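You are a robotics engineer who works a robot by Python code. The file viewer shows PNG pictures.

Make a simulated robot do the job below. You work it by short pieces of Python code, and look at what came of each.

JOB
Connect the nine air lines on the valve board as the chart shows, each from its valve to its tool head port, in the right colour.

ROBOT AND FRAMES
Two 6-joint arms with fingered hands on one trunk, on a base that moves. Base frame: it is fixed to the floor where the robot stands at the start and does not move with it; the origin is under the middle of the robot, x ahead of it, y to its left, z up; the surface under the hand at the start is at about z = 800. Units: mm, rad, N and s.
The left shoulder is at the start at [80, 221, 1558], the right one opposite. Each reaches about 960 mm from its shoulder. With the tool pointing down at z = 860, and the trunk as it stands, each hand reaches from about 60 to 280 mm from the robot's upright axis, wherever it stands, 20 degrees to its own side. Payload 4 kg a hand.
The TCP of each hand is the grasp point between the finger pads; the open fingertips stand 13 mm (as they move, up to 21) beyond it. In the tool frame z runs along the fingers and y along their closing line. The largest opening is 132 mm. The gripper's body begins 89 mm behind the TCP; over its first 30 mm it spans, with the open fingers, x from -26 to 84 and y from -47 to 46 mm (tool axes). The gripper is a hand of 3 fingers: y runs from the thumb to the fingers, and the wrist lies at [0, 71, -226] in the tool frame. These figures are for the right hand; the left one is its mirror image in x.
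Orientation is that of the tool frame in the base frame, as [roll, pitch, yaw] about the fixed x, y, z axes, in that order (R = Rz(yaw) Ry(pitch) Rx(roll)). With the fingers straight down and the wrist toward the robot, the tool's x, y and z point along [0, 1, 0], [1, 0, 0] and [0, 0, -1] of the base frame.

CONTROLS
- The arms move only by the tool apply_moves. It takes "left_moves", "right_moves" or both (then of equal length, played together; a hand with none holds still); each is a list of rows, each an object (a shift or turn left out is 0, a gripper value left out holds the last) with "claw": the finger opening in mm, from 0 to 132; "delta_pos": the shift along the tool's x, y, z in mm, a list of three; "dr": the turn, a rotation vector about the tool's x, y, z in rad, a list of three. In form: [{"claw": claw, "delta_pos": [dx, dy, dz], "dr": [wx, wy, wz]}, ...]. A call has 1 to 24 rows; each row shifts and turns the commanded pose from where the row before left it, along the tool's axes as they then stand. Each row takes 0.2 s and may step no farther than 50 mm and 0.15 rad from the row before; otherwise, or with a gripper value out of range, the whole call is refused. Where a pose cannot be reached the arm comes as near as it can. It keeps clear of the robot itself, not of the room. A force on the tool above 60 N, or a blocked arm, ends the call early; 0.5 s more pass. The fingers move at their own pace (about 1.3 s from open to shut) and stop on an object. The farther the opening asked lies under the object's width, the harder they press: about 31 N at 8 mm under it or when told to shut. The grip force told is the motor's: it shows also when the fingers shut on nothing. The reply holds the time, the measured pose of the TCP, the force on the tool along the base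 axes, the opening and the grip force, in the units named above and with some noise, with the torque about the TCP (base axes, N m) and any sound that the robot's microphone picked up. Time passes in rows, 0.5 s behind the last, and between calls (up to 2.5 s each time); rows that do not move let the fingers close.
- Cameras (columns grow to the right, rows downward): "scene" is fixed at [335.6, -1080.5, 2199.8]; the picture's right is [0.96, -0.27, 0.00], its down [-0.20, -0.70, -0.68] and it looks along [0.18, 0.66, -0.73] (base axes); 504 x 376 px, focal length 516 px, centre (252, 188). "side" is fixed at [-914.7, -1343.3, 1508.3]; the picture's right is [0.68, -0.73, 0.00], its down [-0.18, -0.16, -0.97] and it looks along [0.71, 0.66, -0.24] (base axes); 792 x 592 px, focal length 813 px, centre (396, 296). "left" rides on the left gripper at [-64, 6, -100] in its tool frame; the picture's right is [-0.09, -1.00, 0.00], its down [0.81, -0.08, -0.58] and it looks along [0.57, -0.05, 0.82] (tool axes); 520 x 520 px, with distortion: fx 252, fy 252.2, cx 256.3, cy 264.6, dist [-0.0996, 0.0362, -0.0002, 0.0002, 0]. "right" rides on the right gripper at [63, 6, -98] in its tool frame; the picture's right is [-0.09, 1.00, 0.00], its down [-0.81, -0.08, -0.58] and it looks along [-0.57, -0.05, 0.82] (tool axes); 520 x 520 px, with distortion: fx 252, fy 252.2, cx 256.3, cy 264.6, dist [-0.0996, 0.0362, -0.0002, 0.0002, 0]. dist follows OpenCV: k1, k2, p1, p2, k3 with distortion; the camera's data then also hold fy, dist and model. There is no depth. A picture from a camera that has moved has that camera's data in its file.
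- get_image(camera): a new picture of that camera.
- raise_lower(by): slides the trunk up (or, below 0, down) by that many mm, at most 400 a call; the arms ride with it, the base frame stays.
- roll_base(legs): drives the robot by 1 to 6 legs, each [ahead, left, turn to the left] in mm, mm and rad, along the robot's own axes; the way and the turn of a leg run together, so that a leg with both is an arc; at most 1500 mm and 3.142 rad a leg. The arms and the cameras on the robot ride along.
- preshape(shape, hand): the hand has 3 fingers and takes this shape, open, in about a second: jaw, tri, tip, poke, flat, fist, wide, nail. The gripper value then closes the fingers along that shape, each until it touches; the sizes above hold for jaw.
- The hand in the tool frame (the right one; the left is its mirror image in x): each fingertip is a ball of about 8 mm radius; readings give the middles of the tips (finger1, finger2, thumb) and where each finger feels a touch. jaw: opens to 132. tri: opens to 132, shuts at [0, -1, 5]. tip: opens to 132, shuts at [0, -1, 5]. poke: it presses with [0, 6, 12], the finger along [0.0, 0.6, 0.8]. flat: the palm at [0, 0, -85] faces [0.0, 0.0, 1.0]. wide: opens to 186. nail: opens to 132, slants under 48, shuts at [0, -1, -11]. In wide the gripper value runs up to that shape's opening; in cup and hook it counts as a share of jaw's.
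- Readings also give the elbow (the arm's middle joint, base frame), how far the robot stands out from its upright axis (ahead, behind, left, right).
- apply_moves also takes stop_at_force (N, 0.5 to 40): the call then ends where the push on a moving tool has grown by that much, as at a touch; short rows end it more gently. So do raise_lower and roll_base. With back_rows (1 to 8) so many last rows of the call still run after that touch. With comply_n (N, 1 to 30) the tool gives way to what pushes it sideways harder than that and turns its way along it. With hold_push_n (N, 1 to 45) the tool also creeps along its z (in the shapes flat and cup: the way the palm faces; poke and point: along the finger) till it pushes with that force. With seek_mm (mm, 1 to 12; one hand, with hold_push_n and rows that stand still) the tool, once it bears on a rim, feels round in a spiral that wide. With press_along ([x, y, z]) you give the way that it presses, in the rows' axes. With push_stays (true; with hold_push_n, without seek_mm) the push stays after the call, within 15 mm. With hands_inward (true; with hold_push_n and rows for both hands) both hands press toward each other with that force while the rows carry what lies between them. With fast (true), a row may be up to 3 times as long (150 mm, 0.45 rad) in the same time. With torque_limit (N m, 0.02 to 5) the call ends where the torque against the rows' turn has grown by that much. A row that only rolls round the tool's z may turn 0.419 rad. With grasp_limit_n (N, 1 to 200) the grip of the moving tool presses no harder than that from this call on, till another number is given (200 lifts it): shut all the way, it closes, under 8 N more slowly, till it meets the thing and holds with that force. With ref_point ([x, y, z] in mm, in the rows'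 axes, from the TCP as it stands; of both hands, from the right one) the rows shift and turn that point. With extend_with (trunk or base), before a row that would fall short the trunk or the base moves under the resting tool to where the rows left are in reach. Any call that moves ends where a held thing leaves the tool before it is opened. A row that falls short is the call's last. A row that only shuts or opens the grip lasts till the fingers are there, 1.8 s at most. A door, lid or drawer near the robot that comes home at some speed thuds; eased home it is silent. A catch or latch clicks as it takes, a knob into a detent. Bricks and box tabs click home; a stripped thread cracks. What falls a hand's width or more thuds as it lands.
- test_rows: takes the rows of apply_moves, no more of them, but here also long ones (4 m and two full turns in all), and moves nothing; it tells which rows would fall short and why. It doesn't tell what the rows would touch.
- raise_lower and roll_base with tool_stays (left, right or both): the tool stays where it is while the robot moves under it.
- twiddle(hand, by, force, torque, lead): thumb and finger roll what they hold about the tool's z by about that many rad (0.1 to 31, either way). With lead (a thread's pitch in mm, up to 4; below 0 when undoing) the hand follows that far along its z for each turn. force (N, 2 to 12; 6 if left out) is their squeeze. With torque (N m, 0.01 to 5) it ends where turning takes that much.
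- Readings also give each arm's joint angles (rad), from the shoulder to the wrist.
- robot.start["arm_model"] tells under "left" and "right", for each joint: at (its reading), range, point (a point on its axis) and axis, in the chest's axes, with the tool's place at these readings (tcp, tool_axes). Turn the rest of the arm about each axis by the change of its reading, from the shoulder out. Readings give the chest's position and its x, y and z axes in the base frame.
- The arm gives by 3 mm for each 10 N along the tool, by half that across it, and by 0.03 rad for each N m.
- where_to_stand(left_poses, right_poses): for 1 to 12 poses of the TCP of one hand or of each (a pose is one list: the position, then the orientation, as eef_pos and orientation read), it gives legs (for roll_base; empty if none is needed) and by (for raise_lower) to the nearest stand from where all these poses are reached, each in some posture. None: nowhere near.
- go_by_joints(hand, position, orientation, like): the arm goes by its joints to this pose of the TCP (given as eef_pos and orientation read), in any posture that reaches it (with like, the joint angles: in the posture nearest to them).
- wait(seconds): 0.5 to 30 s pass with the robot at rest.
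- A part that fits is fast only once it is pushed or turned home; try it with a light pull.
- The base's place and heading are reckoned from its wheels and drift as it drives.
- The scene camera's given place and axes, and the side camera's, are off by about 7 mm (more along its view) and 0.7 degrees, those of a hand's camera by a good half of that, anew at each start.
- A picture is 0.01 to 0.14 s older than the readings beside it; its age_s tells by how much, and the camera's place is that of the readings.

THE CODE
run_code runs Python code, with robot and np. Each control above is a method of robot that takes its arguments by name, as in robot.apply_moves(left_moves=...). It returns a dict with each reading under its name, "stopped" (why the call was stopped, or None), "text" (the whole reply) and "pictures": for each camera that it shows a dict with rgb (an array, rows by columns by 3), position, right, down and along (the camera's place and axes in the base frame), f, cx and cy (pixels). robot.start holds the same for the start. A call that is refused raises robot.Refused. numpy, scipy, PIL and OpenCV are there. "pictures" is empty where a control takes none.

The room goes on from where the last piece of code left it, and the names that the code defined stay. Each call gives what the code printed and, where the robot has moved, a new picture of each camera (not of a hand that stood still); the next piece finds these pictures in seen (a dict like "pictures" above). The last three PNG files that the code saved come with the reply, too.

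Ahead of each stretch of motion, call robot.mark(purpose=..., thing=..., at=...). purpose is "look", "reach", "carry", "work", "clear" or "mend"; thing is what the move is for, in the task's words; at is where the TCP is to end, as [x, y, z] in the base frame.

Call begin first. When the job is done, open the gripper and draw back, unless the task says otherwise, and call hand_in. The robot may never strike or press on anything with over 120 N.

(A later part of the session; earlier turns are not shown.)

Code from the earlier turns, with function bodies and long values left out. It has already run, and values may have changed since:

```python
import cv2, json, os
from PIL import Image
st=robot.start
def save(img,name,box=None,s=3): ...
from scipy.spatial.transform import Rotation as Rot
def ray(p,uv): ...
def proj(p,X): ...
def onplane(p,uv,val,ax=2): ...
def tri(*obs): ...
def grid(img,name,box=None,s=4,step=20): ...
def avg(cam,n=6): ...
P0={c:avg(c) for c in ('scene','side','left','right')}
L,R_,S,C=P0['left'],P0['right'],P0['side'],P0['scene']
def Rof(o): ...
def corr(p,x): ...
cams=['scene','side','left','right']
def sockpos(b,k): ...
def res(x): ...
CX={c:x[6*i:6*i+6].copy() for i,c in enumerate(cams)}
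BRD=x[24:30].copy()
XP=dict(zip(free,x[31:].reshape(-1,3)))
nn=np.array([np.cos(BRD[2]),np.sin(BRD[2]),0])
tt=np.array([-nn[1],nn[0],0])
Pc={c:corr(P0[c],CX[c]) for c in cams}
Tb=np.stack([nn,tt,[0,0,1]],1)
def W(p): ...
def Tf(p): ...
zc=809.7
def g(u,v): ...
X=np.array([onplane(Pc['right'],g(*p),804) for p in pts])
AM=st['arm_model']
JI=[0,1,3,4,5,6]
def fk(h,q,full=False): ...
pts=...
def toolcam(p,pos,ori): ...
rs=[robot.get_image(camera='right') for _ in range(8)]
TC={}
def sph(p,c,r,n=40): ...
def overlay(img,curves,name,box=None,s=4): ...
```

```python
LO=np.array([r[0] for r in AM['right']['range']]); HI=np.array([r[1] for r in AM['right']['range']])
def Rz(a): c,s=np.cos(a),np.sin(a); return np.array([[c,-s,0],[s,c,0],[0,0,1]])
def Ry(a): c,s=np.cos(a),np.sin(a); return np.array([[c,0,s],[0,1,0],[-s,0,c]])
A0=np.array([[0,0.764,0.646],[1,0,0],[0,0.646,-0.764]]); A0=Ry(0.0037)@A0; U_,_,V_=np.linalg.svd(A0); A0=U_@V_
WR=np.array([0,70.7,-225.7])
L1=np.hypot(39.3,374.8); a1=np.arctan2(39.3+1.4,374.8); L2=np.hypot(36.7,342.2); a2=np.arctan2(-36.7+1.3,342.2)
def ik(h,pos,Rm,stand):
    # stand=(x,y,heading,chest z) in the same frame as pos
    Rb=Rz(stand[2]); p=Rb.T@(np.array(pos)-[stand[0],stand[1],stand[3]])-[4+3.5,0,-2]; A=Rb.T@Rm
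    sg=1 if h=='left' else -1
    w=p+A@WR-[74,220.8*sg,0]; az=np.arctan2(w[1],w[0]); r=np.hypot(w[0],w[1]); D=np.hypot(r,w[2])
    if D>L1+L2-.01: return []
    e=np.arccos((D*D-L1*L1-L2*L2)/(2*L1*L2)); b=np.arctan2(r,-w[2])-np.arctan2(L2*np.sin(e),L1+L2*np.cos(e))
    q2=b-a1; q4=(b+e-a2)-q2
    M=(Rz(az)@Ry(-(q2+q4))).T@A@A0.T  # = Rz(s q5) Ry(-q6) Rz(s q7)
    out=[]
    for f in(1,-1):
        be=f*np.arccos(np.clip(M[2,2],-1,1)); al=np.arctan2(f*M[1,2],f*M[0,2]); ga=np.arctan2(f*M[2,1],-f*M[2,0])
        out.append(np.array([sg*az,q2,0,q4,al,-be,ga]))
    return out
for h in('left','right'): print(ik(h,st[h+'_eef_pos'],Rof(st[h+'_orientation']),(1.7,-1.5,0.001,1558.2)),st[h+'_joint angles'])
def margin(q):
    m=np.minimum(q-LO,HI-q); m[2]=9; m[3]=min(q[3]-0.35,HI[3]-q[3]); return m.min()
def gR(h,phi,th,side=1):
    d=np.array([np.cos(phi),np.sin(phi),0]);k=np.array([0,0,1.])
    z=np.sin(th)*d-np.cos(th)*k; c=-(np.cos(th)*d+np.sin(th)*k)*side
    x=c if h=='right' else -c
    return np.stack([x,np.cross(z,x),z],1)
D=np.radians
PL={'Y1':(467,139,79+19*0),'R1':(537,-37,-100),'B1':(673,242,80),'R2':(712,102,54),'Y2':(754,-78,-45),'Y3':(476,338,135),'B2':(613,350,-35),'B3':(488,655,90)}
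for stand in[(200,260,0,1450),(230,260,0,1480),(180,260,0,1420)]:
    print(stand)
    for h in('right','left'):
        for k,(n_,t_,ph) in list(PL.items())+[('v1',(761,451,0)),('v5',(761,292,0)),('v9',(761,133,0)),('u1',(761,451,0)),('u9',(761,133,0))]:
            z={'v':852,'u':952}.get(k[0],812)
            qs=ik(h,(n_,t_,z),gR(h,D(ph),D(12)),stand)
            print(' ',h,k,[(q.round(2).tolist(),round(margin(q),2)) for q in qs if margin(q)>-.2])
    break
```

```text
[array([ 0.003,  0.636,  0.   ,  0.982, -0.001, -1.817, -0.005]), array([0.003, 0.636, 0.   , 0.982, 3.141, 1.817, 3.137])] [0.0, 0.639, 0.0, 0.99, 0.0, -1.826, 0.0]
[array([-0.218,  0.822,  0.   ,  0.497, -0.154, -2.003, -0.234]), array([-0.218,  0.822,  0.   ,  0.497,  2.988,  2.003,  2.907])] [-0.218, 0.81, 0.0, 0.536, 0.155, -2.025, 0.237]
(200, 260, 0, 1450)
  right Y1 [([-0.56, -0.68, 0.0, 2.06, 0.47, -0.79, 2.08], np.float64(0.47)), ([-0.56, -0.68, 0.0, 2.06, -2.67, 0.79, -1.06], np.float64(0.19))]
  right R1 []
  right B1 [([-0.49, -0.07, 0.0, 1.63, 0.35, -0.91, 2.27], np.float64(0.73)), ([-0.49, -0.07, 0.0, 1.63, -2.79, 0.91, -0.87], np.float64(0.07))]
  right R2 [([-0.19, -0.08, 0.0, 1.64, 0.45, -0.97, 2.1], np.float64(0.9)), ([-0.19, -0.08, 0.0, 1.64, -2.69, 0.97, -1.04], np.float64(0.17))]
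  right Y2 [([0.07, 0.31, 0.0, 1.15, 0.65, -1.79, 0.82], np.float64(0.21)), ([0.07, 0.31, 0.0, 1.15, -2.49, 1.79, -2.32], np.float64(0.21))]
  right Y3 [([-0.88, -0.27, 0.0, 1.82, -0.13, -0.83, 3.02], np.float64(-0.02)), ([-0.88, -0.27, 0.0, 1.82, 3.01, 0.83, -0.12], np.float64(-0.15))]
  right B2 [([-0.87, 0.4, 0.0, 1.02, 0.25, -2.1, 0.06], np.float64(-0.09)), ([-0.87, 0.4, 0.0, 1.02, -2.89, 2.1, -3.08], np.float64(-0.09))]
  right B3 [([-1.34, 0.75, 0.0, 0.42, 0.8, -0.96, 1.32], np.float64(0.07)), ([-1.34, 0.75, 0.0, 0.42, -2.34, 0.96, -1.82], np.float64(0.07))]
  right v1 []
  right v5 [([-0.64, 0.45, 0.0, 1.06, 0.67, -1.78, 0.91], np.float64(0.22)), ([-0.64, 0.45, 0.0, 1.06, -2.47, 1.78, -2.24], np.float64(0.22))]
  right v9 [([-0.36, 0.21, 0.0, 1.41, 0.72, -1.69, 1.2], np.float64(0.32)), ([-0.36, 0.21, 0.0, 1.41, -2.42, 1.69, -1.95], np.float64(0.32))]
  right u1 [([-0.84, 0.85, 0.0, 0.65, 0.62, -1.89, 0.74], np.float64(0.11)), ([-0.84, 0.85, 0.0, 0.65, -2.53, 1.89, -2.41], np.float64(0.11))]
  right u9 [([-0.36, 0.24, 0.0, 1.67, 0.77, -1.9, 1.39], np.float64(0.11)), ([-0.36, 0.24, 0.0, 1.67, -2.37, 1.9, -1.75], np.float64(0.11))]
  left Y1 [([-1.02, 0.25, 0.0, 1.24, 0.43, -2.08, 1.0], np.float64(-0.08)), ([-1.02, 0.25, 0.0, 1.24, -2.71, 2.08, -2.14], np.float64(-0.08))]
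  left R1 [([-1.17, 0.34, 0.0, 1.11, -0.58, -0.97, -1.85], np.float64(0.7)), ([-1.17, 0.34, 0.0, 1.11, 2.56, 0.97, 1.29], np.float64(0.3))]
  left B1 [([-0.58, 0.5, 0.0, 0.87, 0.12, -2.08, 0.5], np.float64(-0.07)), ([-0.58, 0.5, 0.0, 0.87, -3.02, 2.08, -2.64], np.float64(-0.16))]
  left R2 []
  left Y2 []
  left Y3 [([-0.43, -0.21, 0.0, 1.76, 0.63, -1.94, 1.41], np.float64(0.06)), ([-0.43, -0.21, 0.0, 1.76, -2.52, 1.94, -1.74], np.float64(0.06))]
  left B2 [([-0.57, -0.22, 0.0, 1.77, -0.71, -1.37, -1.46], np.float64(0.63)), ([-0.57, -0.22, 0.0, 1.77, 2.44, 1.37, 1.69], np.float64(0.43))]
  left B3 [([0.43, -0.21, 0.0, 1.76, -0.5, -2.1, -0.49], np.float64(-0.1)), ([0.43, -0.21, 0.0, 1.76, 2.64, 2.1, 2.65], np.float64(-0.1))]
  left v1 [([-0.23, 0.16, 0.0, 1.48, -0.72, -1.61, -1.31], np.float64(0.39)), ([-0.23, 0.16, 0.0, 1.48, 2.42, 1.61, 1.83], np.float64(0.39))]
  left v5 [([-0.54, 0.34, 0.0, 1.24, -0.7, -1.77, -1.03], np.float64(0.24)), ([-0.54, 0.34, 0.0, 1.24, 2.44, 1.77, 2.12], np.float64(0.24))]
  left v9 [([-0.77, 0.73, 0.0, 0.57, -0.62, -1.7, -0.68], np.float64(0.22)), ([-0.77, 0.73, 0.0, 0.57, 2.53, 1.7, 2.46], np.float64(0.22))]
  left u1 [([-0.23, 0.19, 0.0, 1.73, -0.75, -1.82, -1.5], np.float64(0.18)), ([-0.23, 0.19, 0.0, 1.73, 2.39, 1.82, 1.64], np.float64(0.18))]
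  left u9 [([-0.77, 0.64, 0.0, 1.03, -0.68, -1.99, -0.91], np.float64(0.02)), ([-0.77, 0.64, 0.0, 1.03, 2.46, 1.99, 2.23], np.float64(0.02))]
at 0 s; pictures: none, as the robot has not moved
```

```python
_ik0=ik
def ik(h,pos,Rm,stand):
    o=_ik0(h,pos,Rm,stand)
    if h=='right':
        for q in o: q[4]*=-1;q[6]*=-1
    return o
def Rx(a): c,s=np.cos(a),np.sin(a); return np.array([[1,0,0],[0,c,-s],[0,s,c]])
def mg(h,pos,Rm,stand):
    qs=[q for q in ik(h,pos,Rm,stand) if q[5]<0]
    return margin(qs[0]) if qs else -1
TH=D(14)
def sockR(h,roll,th=None): return Rx(roll)@gR(h,0,TH if th is None else th)   # roll>0 leans the hand to the right
VT={'Y1':292,'R1':173,'B1':133,'R2':252,'Y2':212,'Y3':332,'B2':372,'B3':412}
import itertools
best=[]
for sn,st_,hd,sz in itertools.product(range(160,341,30),range(200,401,40),(-10,0,10),range(1420,1590,25)):
    stand=(sn,st_,D(hd),sz); row={}
    for k,(n_,t_,ph) in PL.items():
        o=[]
        for h in('right','left'):
            m=min(mg(h,(n_,t_,z),gR(h,D(ph),TH),stand) for z in(812,870))
            m2=max(mg(h,(761,VT[k],852),sockR(h,D(r)),stand) for r in((0,20) if h=='right' else (0,-15)))
            o.append((round(min(m,m2),2),h[0]))
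        row[k]=max(o)
    v=sorted(x[0] for x in row.values())
    best.append((v[0]+.3*v[1],stand,row))
best.sort(key=lambda b:-b[0])
for b in best[:12]: print(round(b[0],2),b[1][:2],round(np.degrees(b[1][2])),b[1][3],{k:(float(v[0]),v[1]) for k,v in b[2].items()})
```

```text
0.4 (310, 240) -10 1570 {'Y1': (0.47, 'r'), 'R1': (0.48, 'l'), 'B1': (0.71, 'r'), 'R2': (0.64, 'r'), 'Y2': (0.29, 'r'), 'Y3': (0.37, 'l'), 'B2': (0.61, 'l'), 'B3': (0.37, 'l')}
0.38 (280, 240) -10 1570 {'Y1': (0.5, 'r'), 'R1': (0.51, 'l'), 'B1': (0.74, 'r'), 'R2': (0.67, 'r'), 'Y2': (0.31, 'r'), 'Y3': (0.3, 'l'), 'B2': (0.66, 'l'), 'B3': (0.29, 'l')}
0.37 (310, 280) -10 1570 {'Y1': (0.38, 'r'), 'R1': (0.28, 'l'), 'B1': (0.75, 'r'), 'R2': (0.66, 'r'), 'Y2': (0.35, 'r'), 'Y3': (0.45, 'l'), 'B2': (0.56, 'l'), 'B3': (0.31, 'l')}
0.34 (310, 200) -10 1570 {'Y1': (0.39, 'r'), 'R1': (0.5, 'l'), 'B1': (0.68, 'r'), 'R2': (0.64, 'r'), 'Y2': (0.23, 'r'), 'Y3': (0.36, 'r'), 'B2': (0.54, 'l'), 'B3': (0.41, 'l')}
0.33 (310, 280) -10 1545 {'Y1': (0.35, 'r'), 'R1': (0.4, 'l'), 'B1': (0.68, 'r'), 'R2': (0.58, 'r'), 'Y2': (0.28, 'r'), 'Y3': (0.4, 'l'), 'B2': (0.51, 'l'), 'B3': (0.25, 'l')}
0.32 (340, 280) -10 1570 {'Y1': (0.23, 'r'), 'R1': (0.3, 'l'), 'B1': (0.74, 'r'), 'R2': (0.63, 'r'), 'Y2': (0.33, 'r'), 'Y3': (0.54, 'l'), 'B2': (0.47, 'l'), 'B3': (0.4, 'l')}
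0.32 (280, 200) 0 1570 {'Y1': (0.51, 'r'), 'R1': (0.57, 'l'), 'B1': (0.68, 'r'), 'R2': (0.62, 'r'), 'Y2': (0.24, 'r'), 'Y3': (0.46, 'r'), 'B2': (0.7, 'l'), 'B3': (0.25, 'l')}
0.32 (310, 240) 0 1570 {'Y1': (0.24, 'r'), 'R1': (0.41, 'l'), 'B1': (0.7, 'r'), 'R2': (0.6, 'r'), 'Y2': (0.29, 'r'), 'Y3': (0.56, 'r'), 'B2': (0.68, 'l'), 'B3': (0.25, 'l')}
0.32 (310, 360) -10 1495 {'Y1': (0.25, 'r'), 'R1': (0.24, 'l'), 'B1': (0.48, 'r'), 'R2': (0.5, 'r'), 'Y2': (0.29, 'r'), 'Y3': (0.29, 'l'), 'B2': (0.25, 'l'), 'B3': (0.26, 'r')}
0.31 (280, 320) -10 1495 {'Y1': (0.3, 'r'), 'R1': (0.29, 'l'), 'B1': (0.59, 'r'), 'R2': (0.49, 'r'), 'Y2': (0.23, 'r'), 'Y3': (0.28, 'l'), 'B2': (0.38, 'l'), 'B3': (0.31, 'r')}
0.31 (310, 240) -10 1545 {'Y1': (0.44, 'r'), 'R1': (0.4, 'l'), 'B1': (0.64, 'r'), 'R2': (0.56, 'r'), 'Y2': (0.22, 'r'), 'Y3': (0.33, 'r'), 'B2': (0.58, 'l'), 'B3': (0.31, 'l')}
0.31 (280, 240) -10 1545 {'Y1': (0.47, 'r'), 'R1': (0.44, 'l'), 'B1': (0.66, 'r'), 'R2': (0.6, 'r'), 'Y2': (0.24, 'r'), 'Y3': (0.24, 'l'), 'B2': (0.63, 'l'), 'B3': (0.24, 'l')}
at 0 s; pictures: none, as the robot has not moved
```

```python
from scipy.interpolate import PchipInterpolator
OFF=np.zeros(3)
ST=dict(st)
def upd(r):
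    for k,v in r.items():
        if k not in('pictures',): ST[k]=v
    return r
def W(p): return Tb@np.asarray(p,float)+OFF
def Tf(p): return (np.asarray(p,float)-OFF)@Tb
def angR(h,a): return Rz(D(a[0]))@Rx(D(a[2]))@gR(h,0,D(a[1]))     # a = phi, theta, rho in degrees, table frame
def Rang(h,Rm):
    e=Rot.from_matrix(Rm@gR(h,0,0).T).as_euler('ZXY',degrees=True); return np.array([e[0],-e[2],e[1]])
def cur(h): return np.r_[Tf(ST[h+'_eef_pos']),Rang(h,Tb.T@Rof(ST[h+'_orientation']))]
def stand():
    c=Tf(ST['chest position']); hd=ST['robot x, y, heading'][2]-np.arctan2(Tb[1,0],Tb[0,0])
    return (c[0]-4*np.cos(hd),c[1]-4*np.sin(hd),hd,c[2])
def show(r,hs=('right','left')):
    print('t',r.get('clock'),'stopped:',r.get('stopped'))
    for h in hs:
        if h+'_eef_pos' in r: print(' ',h,cur(h).round(1),'F',Tb.T@np.array(r[h+'_wrist_force']),'w',r[h+'_grip_width'],'gf',r[h+'_gripper_force'],r[h+'_fingertips'],'q',r[h+'_joint angles'])
    for k,v in r.items():
        if any(s in k for s in('touch','sound','mean','feel')): print('  ',k,v)
robot.mark(purpose='reach',thing='blue air line plug',at=[622,-87,986])
r=upd(robot.preshape(shape='tip',hand='right')); print(r['text'])
```

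```text
clock: 0.9
left_eef_pos: [728.2, 221.2, 1027.7]
left_orientation: [2.645, 0.0, 1.571]
left_wrist_force: [0.6, -0.3, 0.3]
left_ft_torque: [-0.04, 0.01, 0.01]
left_grip_width: 132.1
left_gripper_force: 0.1
left_shape: jaw
left_fingertips: [[-12.6, 73.8, 5.3], [12.2, 74.4, 5.1], [-0.3, -74.5, 4.4]]
left_joint angles: [0.0, 0.641, 0.0, 0.986, 0.0, -1.824, 0.0]
left_elbow: [335.6, 223.0, 1280.9]
right_eef_pos: [621.5, -86.9, 985.7]
right_orientation: [-3.138, 0.002, 1.571]
right_wrist_force: [-1.0, -0.2, -0.1]
right_ft_torque: [-0.02, 0.03, 0.01]
right_grip_width: 131.9
right_gripper_force: 0.1
right_shape: tip
right_fingertips: [[11.8, 74.2, 4.8], [-11.7, 73.8, 4.4], [-0.1, -75.1, 4.0]]
right_joint angles: [-0.218, 0.81, 0.0, 0.536, 0.154, -2.026, 0.237]
right_elbow: [368.1, -156.7, 1325.3]
trunk travel left (down, up): [-811.0, 29.0]
robot x, y, heading: [1.7, -1.5, 0.001]
stands out: [807.0, 290.0, 293.0, 306.0]
chest position: [4.1, 0.5, 1558.2]
chest axes: [[1.0, 0.0, -0.0037], [0.0, 1.0, -0.0004], [0.0037, 0.0004, 1.0]]
at 1 s; pictures: scene, side
```

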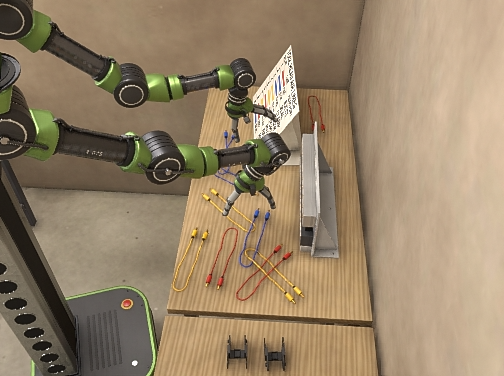

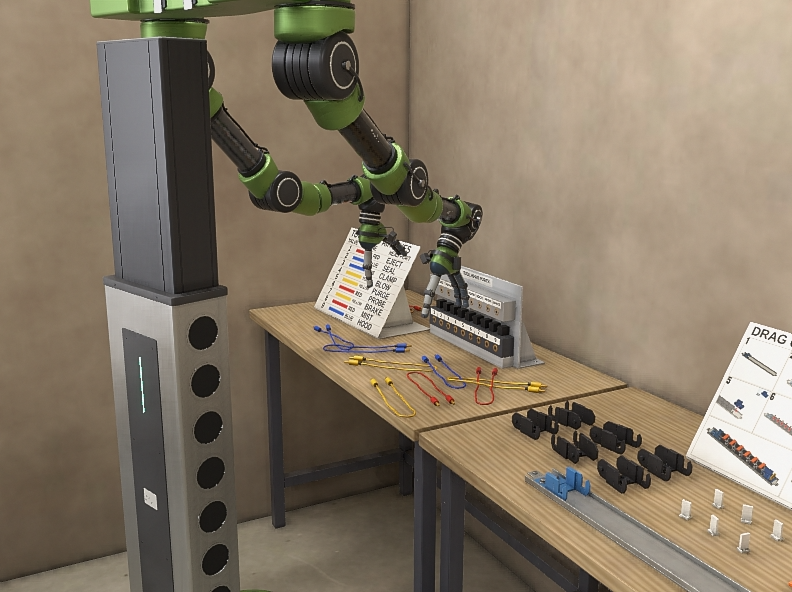

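```python
CLAW={'left':132.,'right':132.}
def spline(h,wps,claw=None):
    c=cur(h); pts=[c]+[np.array(w,float) for w in wps]
    pts=np.array(pts); 
    # keep phi continuous with the first waypoint
    pts[0,3]+=360*np.round((pts[1,3]-pts[0,3])/360)
    seg=[max(np.linalg.norm(b[:3]-a[:3])/45,Rot.from_matrix(angR(h,a[3:]).T@angR(h,b[3:])).magnitude()/0.135,abs(D(b[3]-a[3]))/0.135,1e-3) for a,b in zip(pts,pts[1:])]
    s=np.r_[0,np.cumsum(np.array(seg)**0.75)]; s/=s[-1]
    f=PchipInterpolator(s,pts) if len(pts)>2 else (lambda u:pts[0]+np.multiply.outer(u,pts[1]-pts[0]))
    u=np.linspace(0,1,400); Q=f(u)
    Rs=Rot.from_matrix([angR(h,q[3:]) for q in Q])
    dc=np.maximum(np.linalg.norm(np.diff(Q[:,:3],axis=0),axis=1)/47,(Rs[:-1].inv()*Rs[1:]).magnitude()/0.143)+1e-9
    cs=np.r_[0,np.cumsum(dc)]
    return (lambda a:f(np.interp(a*cs[-1],cs,u))),cs[-1]
def prof(N,e0=2,e1=2):
    w=np.ones(N)
    for i in range(min(e0,N)): w[i]=min(w[i],(i+1)/(e0+1))
    for i in range(min(e1,N)): w[N-1-i]=min(w[N-1-i],(i+1)/(e1+1))
    return np.cumsum(w)/w.sum(),w.sum()
def mkrows(h,Q,claws=None):
    p=np.array(ST[h+'_eef_pos']); Rm=Rof(ST[h+'_orientation']); rows=[]
    for i,q in enumerate(Q):
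        p2=W(q[:3]); R2=Tb@angR(h,q[3:])
        row={'delta_pos':(Rm.T@(p2-p)).round(2).tolist(),'dr':Rot.from_matrix(Rm.T@R2).as_rotvec().round(5).tolist()}
        if claws is not None and claws[i] is not None: row['claw']=float(claws[i])
        rows.append(row); p,Rm=p2,R2
    return rows
def plan(paths,speed=1.,claw={},claw_at={},e0=2,e1=2,verbose=True):
    sp={h:spline(h,w) for h,w in paths.items()}; cost=max(v[1] for v in sp.values())/speed
    N=2
    while prof(N,e0,e1)[1]<cost: N+=1
    a,_=prof(N,e0,e1); out={}
    for h in paths:
        Q=sp[h][0](a); cl=None
        if h in claw: cl=[claw[h] if i>=claw_at.get(h,0) else None for i in range(N)]
        out[h]=(Q,mkrows(h,Q,cl))
        if verbose:
            ms=[mg(h,q[:3],angR(h,q[3:]),stand()) for q in Q]; print(h,'rows',N,'margins',np.round(ms,2).tolist())
    return out
def run(pl,**kw):
    N=len(next(iter(pl.values()))[1]); k=int(np.ceil(N/24)); n=int(np.ceil(N/k))
    for i in range(0,N,n):
        r=upd(robot.apply_moves(**{h+'_moves':pl[h][1][i:i+n] for h in pl},**kw))
        if r['stopped']: break
    return r
def test(pl):
    N=len(next(iter(pl.values()))[1])
    print(robot.test_rows(**{h+'_moves':pl[h][1][:24] for h in pl})['text'])
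S1=(280,280,D(-10)); s0=stand(); print(s0)
def pre(q):
    rel=Rz(S1[2]).T@(np.array(q[:3])-[S1[0],S1[1],0]); return np.r_[Rz(s0[2])@rel+[s0[0],s0[1],0],q[3]+np.degrees(s0[2]-S1[2]),q[4:]]
qr=pre(np.array([673,236,915,80,14,0.])); ql=pre(np.array([630,460,1000,-30,14,0.]))
print(cur('right'),qr,cur('left'),ql,sep='\n')
pl=plan({'right':[(cur('right')+qr)/2+[0,0,0,0,8,0],qr],'left':[(cur('left')+ql)/2+[0,20,0,0,8,0],ql]},claw={'right':32},claw_at={'right':4},e0=1,e1=1)
test(pl)
```

```text
(np.float64(-0.06741025450295535), np.float64(0.5014700970677581), np.float64(0.3335740652328646), np.float64(1558.2))
[615.816 120.767 985.7   -70.934   0.115  -0.206]
[364.691 153.264 915.    109.112  14.      0.   ]
[ 616.082  446.82  1027.7    109.067   -0.     -28.453]
[ 218.142  328.045 1000.      -0.888   14.       0.   ]
right rows 24 margins [-0.01, -0.05, -0.08, -0.1, -0.11, -0.1, -0.08, -0.04, 0.01, 0.06, 0.13, 0.2, 0.27, 0.35, 0.44, 0.53, 0.61, 0.71, 0.8, 0.86, 0.85, 0.84, 0.83, 0.75]
left rows 24 margins [0.17, 0.12, 0.08, 0.05, 0.03, 0.02, 0.01, 0.02, 0.03, 0.05, 0.07, 0.1, 0.13, 0.16, 0.2, 0.24, 0.29, 0.34, 0.39, 0.41, 0.37, 0.34, 0.31, 0.3]
right hand would fall short: row 2, 3, 4, 5, 6, 7, 9 (row 2: joint 5 at its end (1 is at the shoulder); short by 12.0 mm and 0.14 rad; another posture of the arm reaches the last pose; with extend_with the robot looks for a place from which the rows are in reach)
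left fingertips at the last pose, as now bent (base frame): [[277.0, 172.0, 992.0], [299.0, 164.0, 997.0], [338.0, 308.0, 996.0]]
right fingertips at the last pose, as now bent (base frame): [[318.0, 16.0, 908.0], [318.0, 39.0, 914.0], [467.0, 27.0, 913.0]]
at 1 s; pictures: scene, side
```

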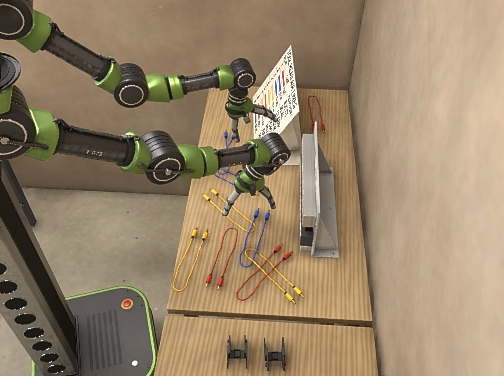

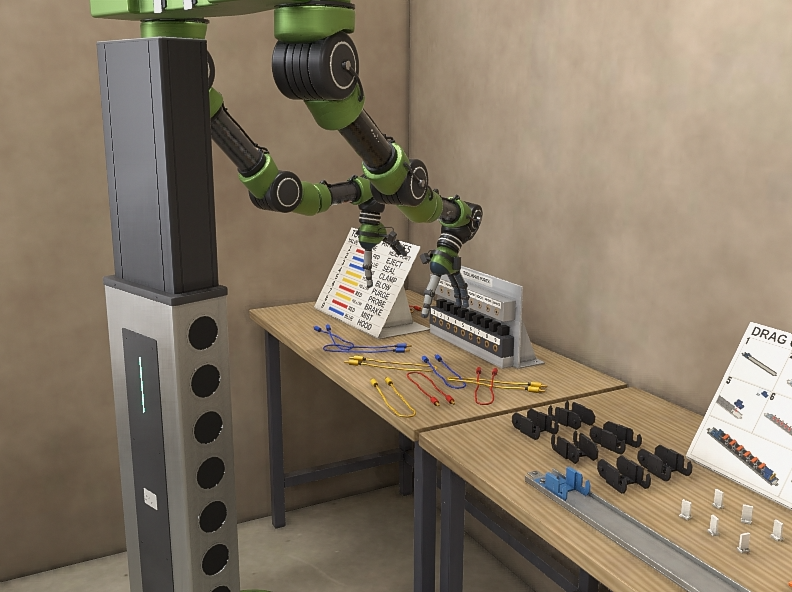

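```python
cr=cur('right')
pl=plan({'right':[cr+.3*(qr-cr)+[0,0,-10,0,2,12],qr],'left':[(cur('left')+ql)/2+[0,20,-10,0,8,-4],ql]},claw={'right':30},claw_at={'right':4},e0=1,e1=1)
t=robot.test_rows(**{h+'_moves':pl[h][1][:24] for h in pl})['text']; print(t)
if 'fall short' not in t:
    robot.mark(purpose='reach',thing='blue air line plug',at=W(qr[:3]).tolist())
    r=run(pl); show(r); print(r['chest position'],r['stands out'])
```

```text
right rows 24 margins [-0.03, -0.06, -0.07, -0.06, -0.04, -0.01, 0.03, 0.06, 0.11, 0.16, 0.21, 0.27, 0.34, 0.4, 0.47, 0.54, 0.62, 0.69, 0.77, 0.85, 0.87, 0.86, 0.81, 0.75]
left rows 24 margins [0.17, 0.13, 0.1, 0.08, 0.07, 0.07, 0.08, 0.09, 0.1, 0.12, 0.14, 0.17, 0.19, 0.22, 0.26, 0.29, 0.33, 0.38, 0.42, 0.4, 0.37, 0.34, 0.31, 0.3]
right hand would fall short: row 1, 2, 3, 4, 5, 6, 7 (row 1: joint 5 at its end (1 is at the shoulder); short by 4.0 mm and 0.035 rad; another posture of the arm reaches the last pose; with extend_with the robot looks for a place from which the rows are in reach)
left fingertips at the last pose, as now bent (base frame): [[277.0, 172.0, 991.0], [299.0, 164.0, 997.0], [339.0, 309.0, 996.0]]
right fingertips at the last pose, as now bent (base frame): [[318.0, 16.0, 908.0], [318.0, 39.0, 914.0], [467.0, 27.0, 913.0]]
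at 1 s; pictures: scene, side
```

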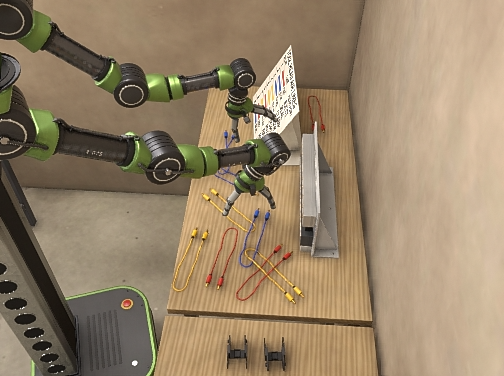

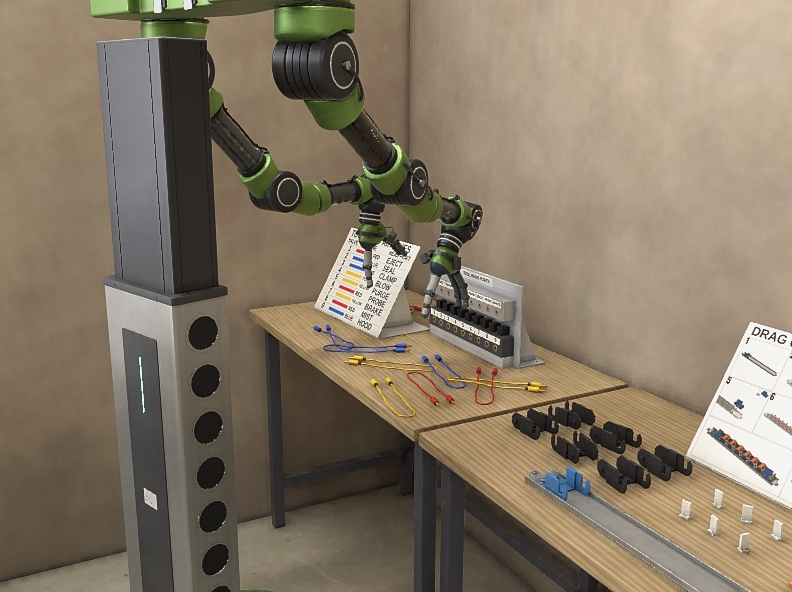

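```python
pl=plan({'right':[cr+.12*(qr-cr)+[10,0,-14,0,0,13],cr+.45*(qr-cr)+[0,0,-10,0,2,13],qr],'left':[(cur('left')+ql)/2+[0,20,-10,0,8,-4],ql]},claw={'right':30},claw_at={'right':4},e0=0,e1=1)
t=robot.test_rows(**{h+'_moves':pl[h][1][:24] for h in pl})['text']; print(t)
if 'fall short' not in t:
    robot.mark(purpose='reach',thing='blue air line plug',at=W(qr[:3]).tolist())
    r=run(pl); show(r); print(r['chest position'],r['stands out'])
```

```text
right rows 23 margins [-0.03, -0.01, 0.01, 0.02, 0.03, 0.04, 0.07, 0.1, 0.15, 0.2, 0.26, 0.32, 0.38, 0.45, 0.52, 0.59, 0.67, 0.75, 0.84, 0.87, 0.85, 0.82, 0.75]
left rows 23 margins [0.15, 0.11, 0.09, 0.08, 0.07, 0.07, 0.08, 0.1, 0.12, 0.14, 0.16, 0.19, 0.22, 0.25, 0.29, 0.33, 0.37, 0.42, 0.41, 0.37, 0.34, 0.31, 0.3]
right hand would fall short: row 1, 2, 3, 4, 5, 6, 7 (row 1: joint 5 at its end (1 is at the shoulder); short by 7.0 mm and 0.122 rad; another posture of the arm reaches the last pose; with extend_with the robot looks for a place from which the rows are in reach)
left fingertips at the last pose, as now bent (base frame): [[277.0, 173.0, 991.0], [299.0, 165.0, 997.0], [339.0, 309.0, 995.0]]
right fingertips at the last pose, as now bent (base frame): [[319.0, 16.0, 908.0], [318.0, 39.0, 914.0], [468.0, 27.0, 912.0]]
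at 1 s; pictures: scene, side
```

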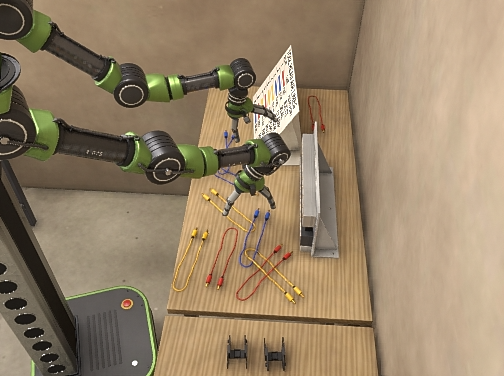

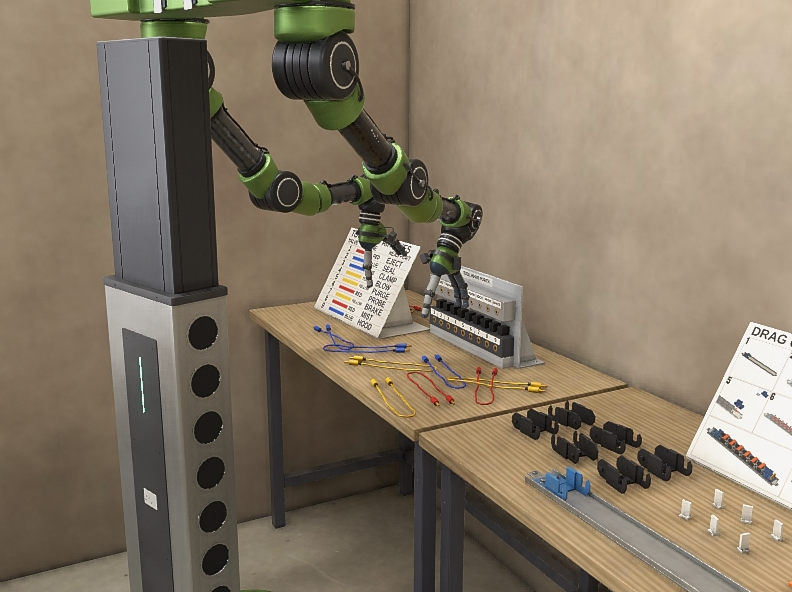

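```python
pl=plan({'right':[cr+.06*(qr-cr)+[15,0,-14,0,0,18],cr+.45*(qr-cr)+[0,0,-10,0,2,16],qr],'left':[(cur('left')+ql)/2+[0,20,-10,0,8,-8],ql]},claw={'right':30},claw_at={'right':4},e0=0,e1=1)
t=robot.test_rows(**{h+'_moves':pl[h][1][:24] for h in pl})['text']; print(t)
if 'row 1, 2, 3, 4' not in t and 'left hand would' not in t:
    robot.mark(purpose='reach',thing='blue air line plug',at=W(qr[:3]).tolist())
    r=run(pl); show(r); print(r['chest position'],r['stands out'])
```

```text
right rows 24 margins [-0.02, 0.03, 0.07, 0.08, 0.08, 0.08, 0.1, 0.12, 0.15, 0.19, 0.24, 0.29, 0.34, 0.4, 0.47, 0.53, 0.6, 0.68, 0.75, 0.83, 0.87, 0.85, 0.82, 0.75]
left rows 24 margins [0.16, 0.13, 0.11, 0.1, 0.1, 0.11, 0.12, 0.13, 0.15, 0.18, 0.2, 0.22, 0.25, 0.27, 0.3, 0.34, 0.37, 0.41, 0.43, 0.39, 0.36, 0.33, 0.31, 0.3]
right hand would fall short: row 1, 2, 4, 5, 6, 7, 8 (row 1: joint 5 at its end (1 is at the shoulder); short by 5.0 mm and 0.122 rad; another posture of the arm reaches the last pose; with extend_with the robot looks for a place from which the rows are in reach)
left fingertips at the last pose, as now bent (base frame): [[277.0, 172.0, 992.0], [299.0, 164.0, 997.0], [338.0, 309.0, 996.0]]
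right fingertips at the last pose, as now bent (base frame): [[319.0, 16.0, 908.0], [319.0, 39.0, 914.0], [468.0, 27.0, 912.0]]
t 2.4 stopped: None
  right [615.5 122.8 983.8 -70.5  -0.1   1. ] F [-0.084 -0.981 -0.1  ] w 131.9 gf 0.2 [[11.8, 74.2, 4.8], [-11.7, 73.8, 4.4], [-0.1, -75.1, 4.0]] q [-0.22, 0.789, 0.0, 0.576, 0.148, -2.028, 0.229]
  left [ 595.2  442.7 1027.2  103.9    2.2  -28.6] F [-0.088 -0.665  0.2  ] w 132.1 gf 0.1 [[-12.6, 73.8, 5.3], [12.2, 74.4, 5.1], [-0.3, -74.5, 4.4]] q [-0.002, 0.564, 0.0, 1.115, -0.049, -1.871, -0.08]
[3.7, 0.6, 1558.2] [787.0, 290.0, 293.0, 306.0]
at 2 s; pictures: scene, left, side
```

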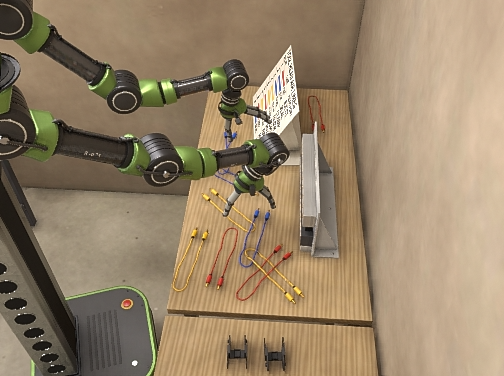

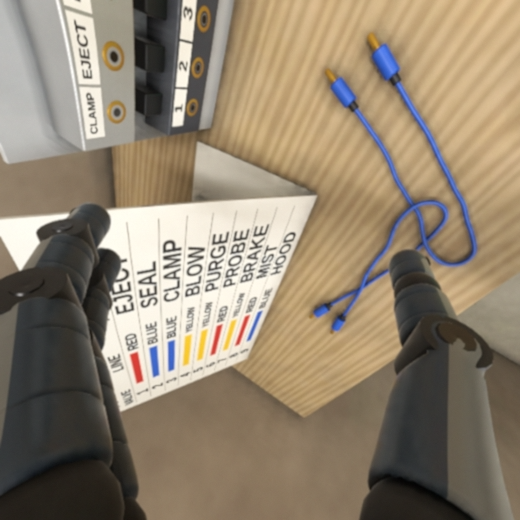

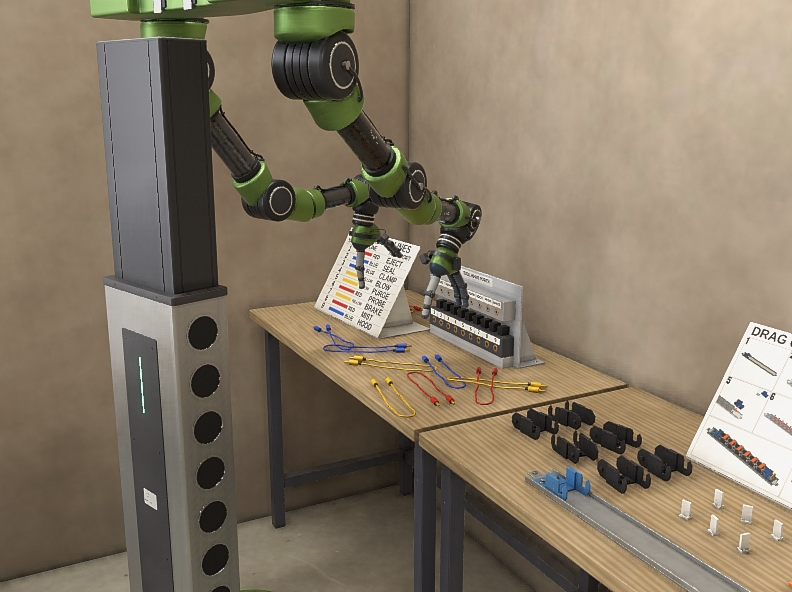

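```python
print([l for l in r['text'].split('\n') if not any(l.startswith(k) for k in('left_','right_'))])
def extra(r):
    for l in r['text'].split('\n'):
        if not any(l.startswith(k) for k in('left_eef','left_ori','left_wrist','left_ft','left_grip','left_shape','left_fingertips','left_joint','left_elbow','right_eef','right_ori','right_wrist','right_ft','right_grip','right_shape','right_fingertips','right_joint','right_elbow','clock','trunk travel','robot x','stands out','chest')): print('  >',l)
def run(pl,**kw):
    N=len(next(iter(pl.values()))[1]); k=int(np.ceil(N/24)); n=int(np.ceil(N/k))
    for i in range(0,N,n):
        r=upd(robot.apply_moves(**{h+'_moves':pl[h][1][i:i+n] for h in pl},**kw)); extra(r)
        if r['stopped'] or 'short' in r['text']: break
    return r
def fkT(h,q):
    q0=np.array(ST[h+'_joint angles']); Cc=np.array(ST['chest axes']).T
    T0,A0_=fk(h,q0);T,A=fk(h,q)
    pos=np.array(ST[h+'_eef_pos'])+Cc@(T-T0); Rm=Cc@A@A0_.T@Cc.T@Rof(ST[h+'_orientation'])
    return np.r_[Tf(pos),Rang(h,Tb.T@Rm)]
q0=np.array(ST['right_joint angles']); q1=[q for q in ik('right',qr[:3],angR('right',qr[3:]),stand()) if q[5]<0][0]; print(q0,q1)
N=24; a,_=prof(N,0,1); Q=[]
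for i in range(N):
    s=max(0,(a[i]-a[0])/(1-a[0])); q=q0+(q1-q0)*s; q[5]=(q0[5]+.135)+(q1[5]-q0[5]-.135)*s; Q.append(fkT('right',q))
Q=np.array(Q); Q+=np.outer(a,qr-Q[-1]); print(Q[::3].round())
rows=mkrows('right',Q,[None]*4+[30]*20); print(max(np.linalg.norm(x['dr']) for x in rows),max(np.linalg.norm(x['delta_pos']) for x in rows))
fl,cl=spline('left',[(cur('left')+ql)/2+[0,20,-10,0,8,-8],ql]); QL=fl(prof(N,1,1)[0])
pl={'right':(Q,rows),'left':(QL,mkrows('left',QL))}
t=robot.test_rows(**{h+'_moves':pl[h][1][:24] for h in pl})['text']; print(t)
if 'fall short' not in t:
    r=run(pl); show(r); print(r['chest position'],r['stands out'])
```

```text
['clock: 2.4', 'right hand out of reach, approached as far as the arm can: row 1 (row 1: joint 5 at its end (1 is at the shoulder); short by 5.0 mm and 0.122 rad)', "left joints allow a turn about the tool's z of: [2.967, -3.142]", "right joints allow a turn about the tool's z of: [2.793, -3.142]", 'trunk travel left (down, up): [-811.0, 29.0]', 'robot x, y, heading: [1.7, -1.5, 0.001]', 'stands out: [787.0, 290.0, 293.0, 306.0]', 'chest position: [3.7, 0.6, 1558.2]', 'chest axes: [[1.0, 0.0, -0.0034], [0.0, 1.0, -0.0004], [0.0034, 0.0004, 1.0]]']
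[-0.22   0.789  0.     0.576  0.148 -2.028  0.229] [-0.666 -0.193  0.     1.731 -0.335 -0.871 -2.258]
[[642. 139. 977. -72.  -2.   8.]
 [621. 185. 948. -53.  -7.  19.]
 [585. 219. 929. -31.  -7.  29.]
 [537. 239. 917.  -4.  -0.  36.]
 [485. 241. 909.  26.  10.  37.]
 [436. 228. 903.  54.  19.  30.]
 [397. 202. 901.  78.  22.  19.]
 [372. 170. 907.  99.  18.   6.]]
0.14961290519203213 31.783036355892744
every row is in reach
left fingertips at the last pose, as now bent (base frame): [[279.0, 175.0, 990.0], [301.0, 167.0, 996.0], [341.0, 311.0, 994.0]]
right fingertips at the last pose, as now bent (base frame): [[319.0, 15.0, 909.0], [319.0, 38.0, 915.0], [468.0, 26.0, 913.0]]
  > left joints allow a turn about the tool's z of: [0.873, -1.047]
  > right joints allow a turn about the tool's z of: [1.92, -0.349]
t 8.4 stopped: None
  right [364.5 153.9 916.7 109.1  13.9   0.1] F [-0.352  0.407 -0.1  ] w 30.4 gf 0.0 [[12.0, 22.1, 5.0], [-12.4, 21.8, 5.5], [-0.3, -23.7, 3.9]] q [-0.672, -0.183, 0.0, 1.73, -0.337, -0.881, -2.257]
  left [219.7 329.2 997.   -0.9  14.1  -0.1] F [-0.098  0.284  0.2  ] w 132.1 gf 0.1 [[-12.6, 73.8, 5.3], [12.2, 74.4, 5.1], [-0.3, -74.5, 4.4]] q [-0.178, -0.607, 0.0, 2.257, -0.665, -1.333, -1.595]
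[1.6, 0.3, 1557.2] [460.0, 290.0, 323.0, 321.0]
at 8 s; pictures: scene, right, left, side
```

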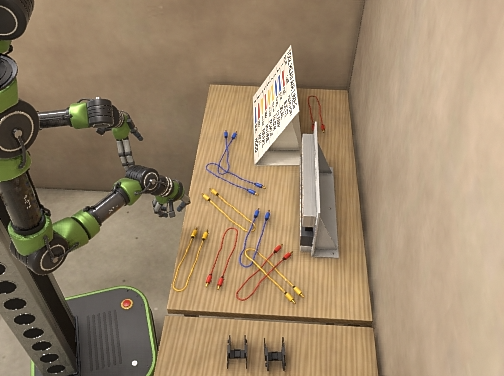

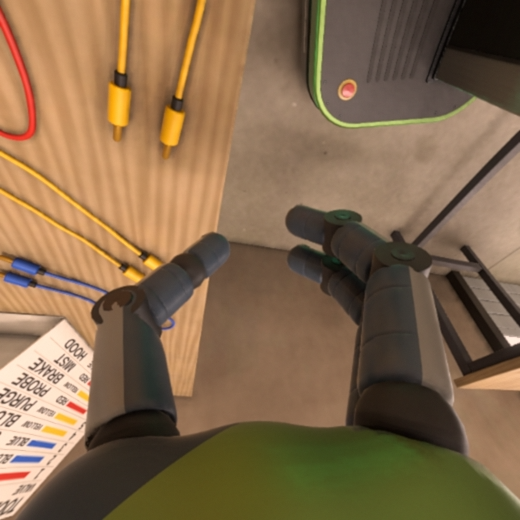

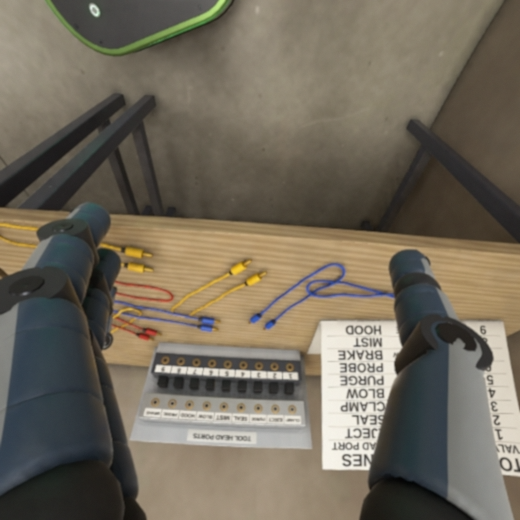

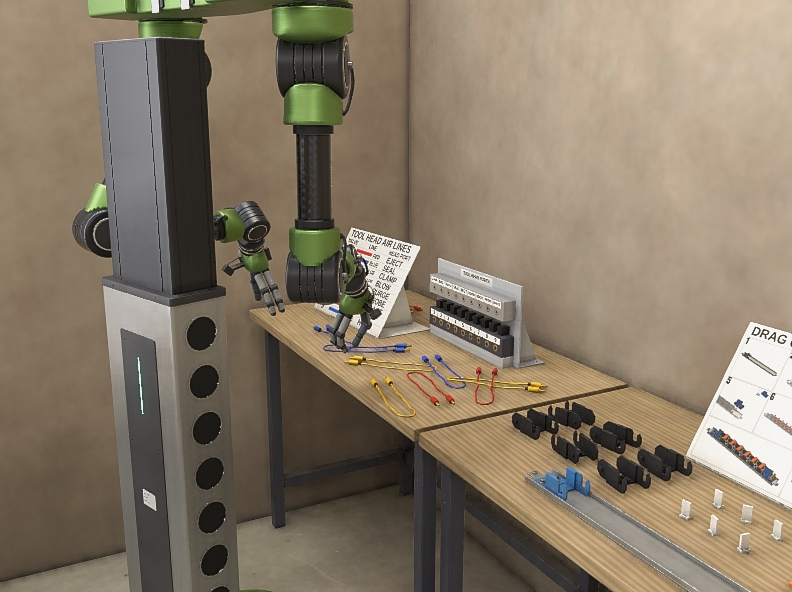

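```python
P1={c:avg(c,8) for c in cams}; ST1=dict(ST)
im=P1['left']['rgb'][335:455,120:325][::-1,::-1].copy(); save(im,'a.png',None,7)
grid(P1['side']['rgb'],'b.png',(420,250,530,360),9,10)
overlay(P1['right']['rgb'],[(sph(corr(TC['right'],CX['right']),c,8),(255,0,255)) for c in ST['right_fingertips']],'c.png',(80,180,460,440),3);
```

```text
at 8 s; pictures: a.png, b.png, c.png
```

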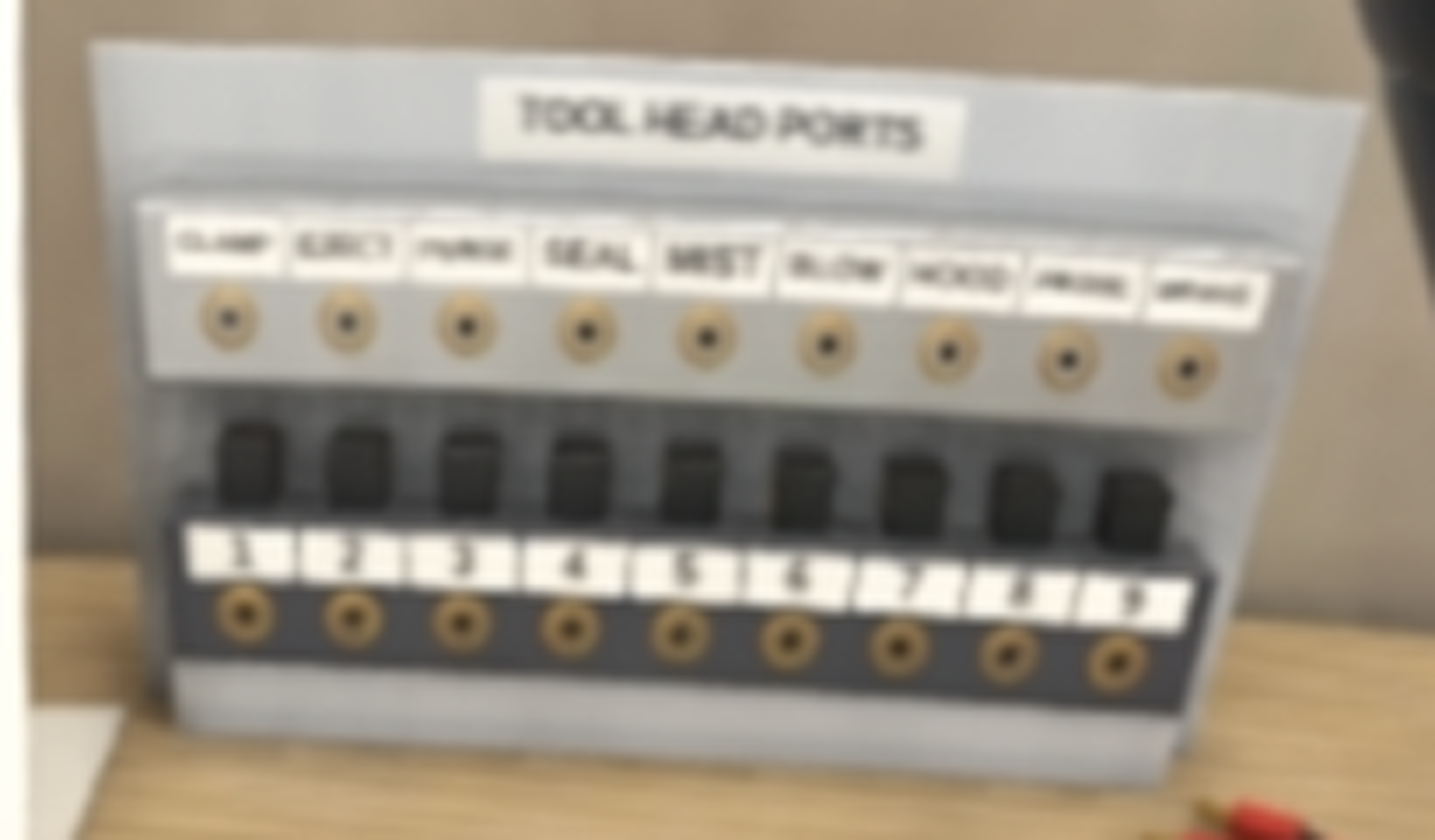

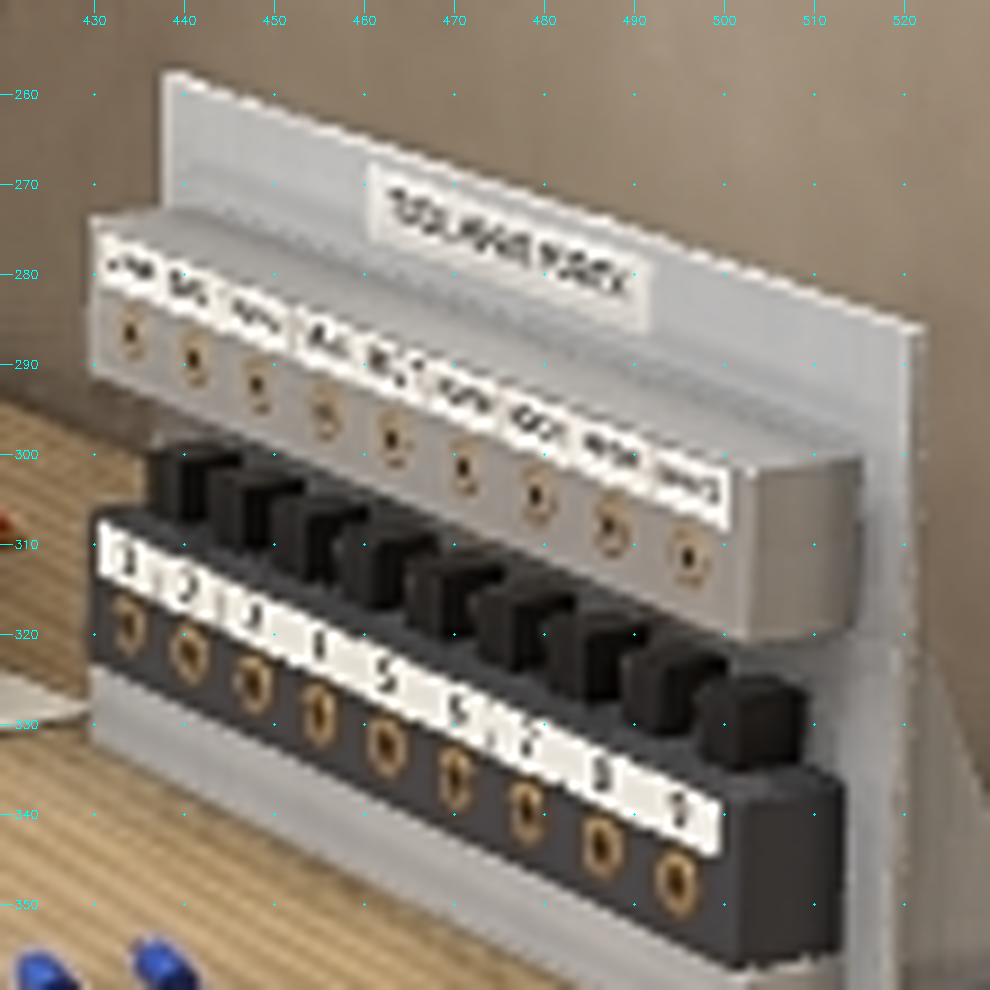

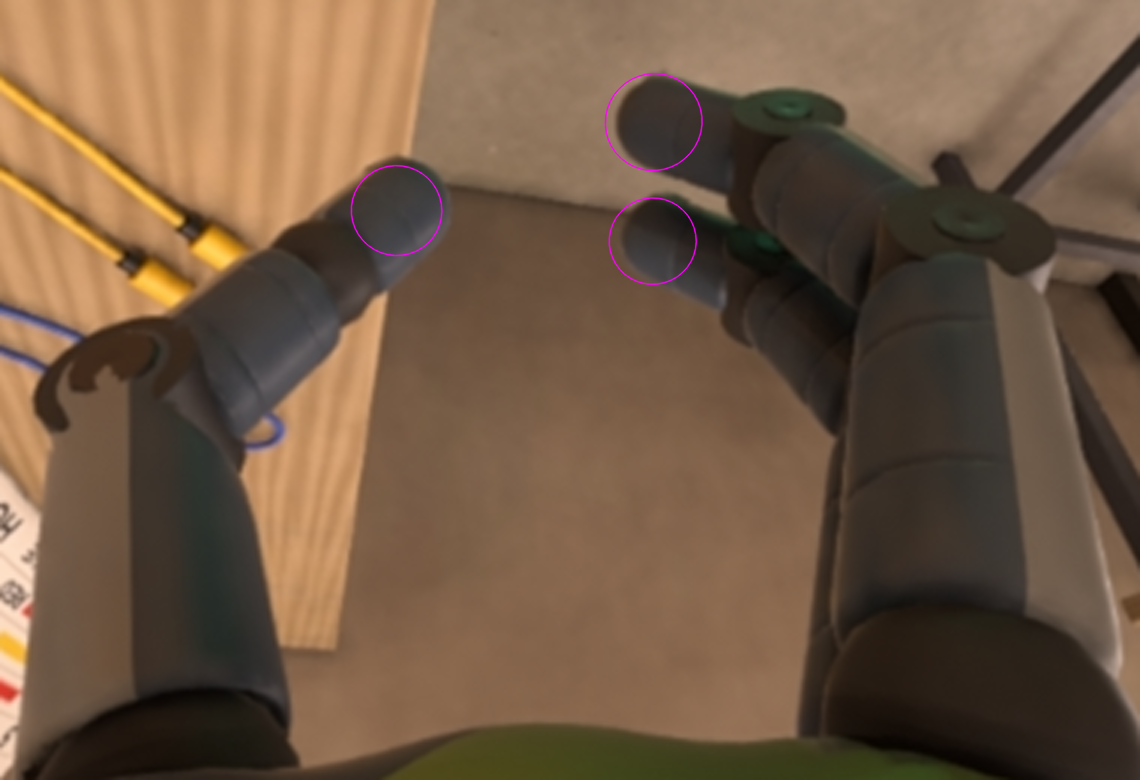

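```python
tc=corr(TC['right'],CX['right'])
for nm,uv,x_ in[('f1 dip',(343,216),20),('f1 pip',(402.7,254),23),('f2 dip',(332.5,260.5),-4),('th pip',(118,299),12)]: print(nm,onplane(tc,uv,x_,0))
# ring detector: fits the socket's centre in a picture rectified onto the board's face
def sockT(k):
    i=int(k[1])-5; return np.array([BN,BT-PITCH*i,ZV if k[0]=='v' else ZU])
BN,BT=Tf(sockpos(BRD,'v5'))[:2]; PITCH=40.; ZV,ZU=BRD[4],BRD[5]
ALL=[a+str(i) for a in'vu' for i in range(1,10)]
def rect(p,c,half=16,res=.25):
    a=np.arange(-half,half+1e-6,res); Tg,Zg=np.meshgrid(-a,-a)
    X=np.stack([np.full_like(Tg,c[0]),c[1]+Tg,c[2]+Zg],-1).reshape(-1,3)@Tb.T+OFF
    uv=proj(p,X).reshape(len(a),len(a),2).astype(np.float32)
    ok=(uv[...,0]>0)&(uv[...,0]<p['rgb'].shape[1]-1)&(uv[...,1]>0)&(uv[...,1]<p['rgb'].shape[0]-1)
    return cv2.remap(p['rgb'],uv[...,0],uv[...,1],cv2.INTER_CUBIC),ok
ims=[rect(Pc['left'],sockT(k))[0] for k in('u1','u2','v1','v2','v3')]+[rect(Pc['right'],sockT(k))[0] for k in('v6','v7','v8','u9')]
p1l=corr(P1['left'],CX['left'])
ims2=[rect(p1l,sockT(k))[0] for k in ALL]
out=np.vstack([np.hstack(ims),np.hstack(ims2[:9]),np.hstack(ims2[9:])]); Image.fromarray(out).save('a.png')
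```

```text
f1 dip [ 20.     39.875 -10.775]
f1 pip [ 23.     48.293 -46.605]
f2 dip [-4.    37.345 -9.454]
th pip [ 12.    -48.788 -45.309]
at 8 s; pictures: a.png
```

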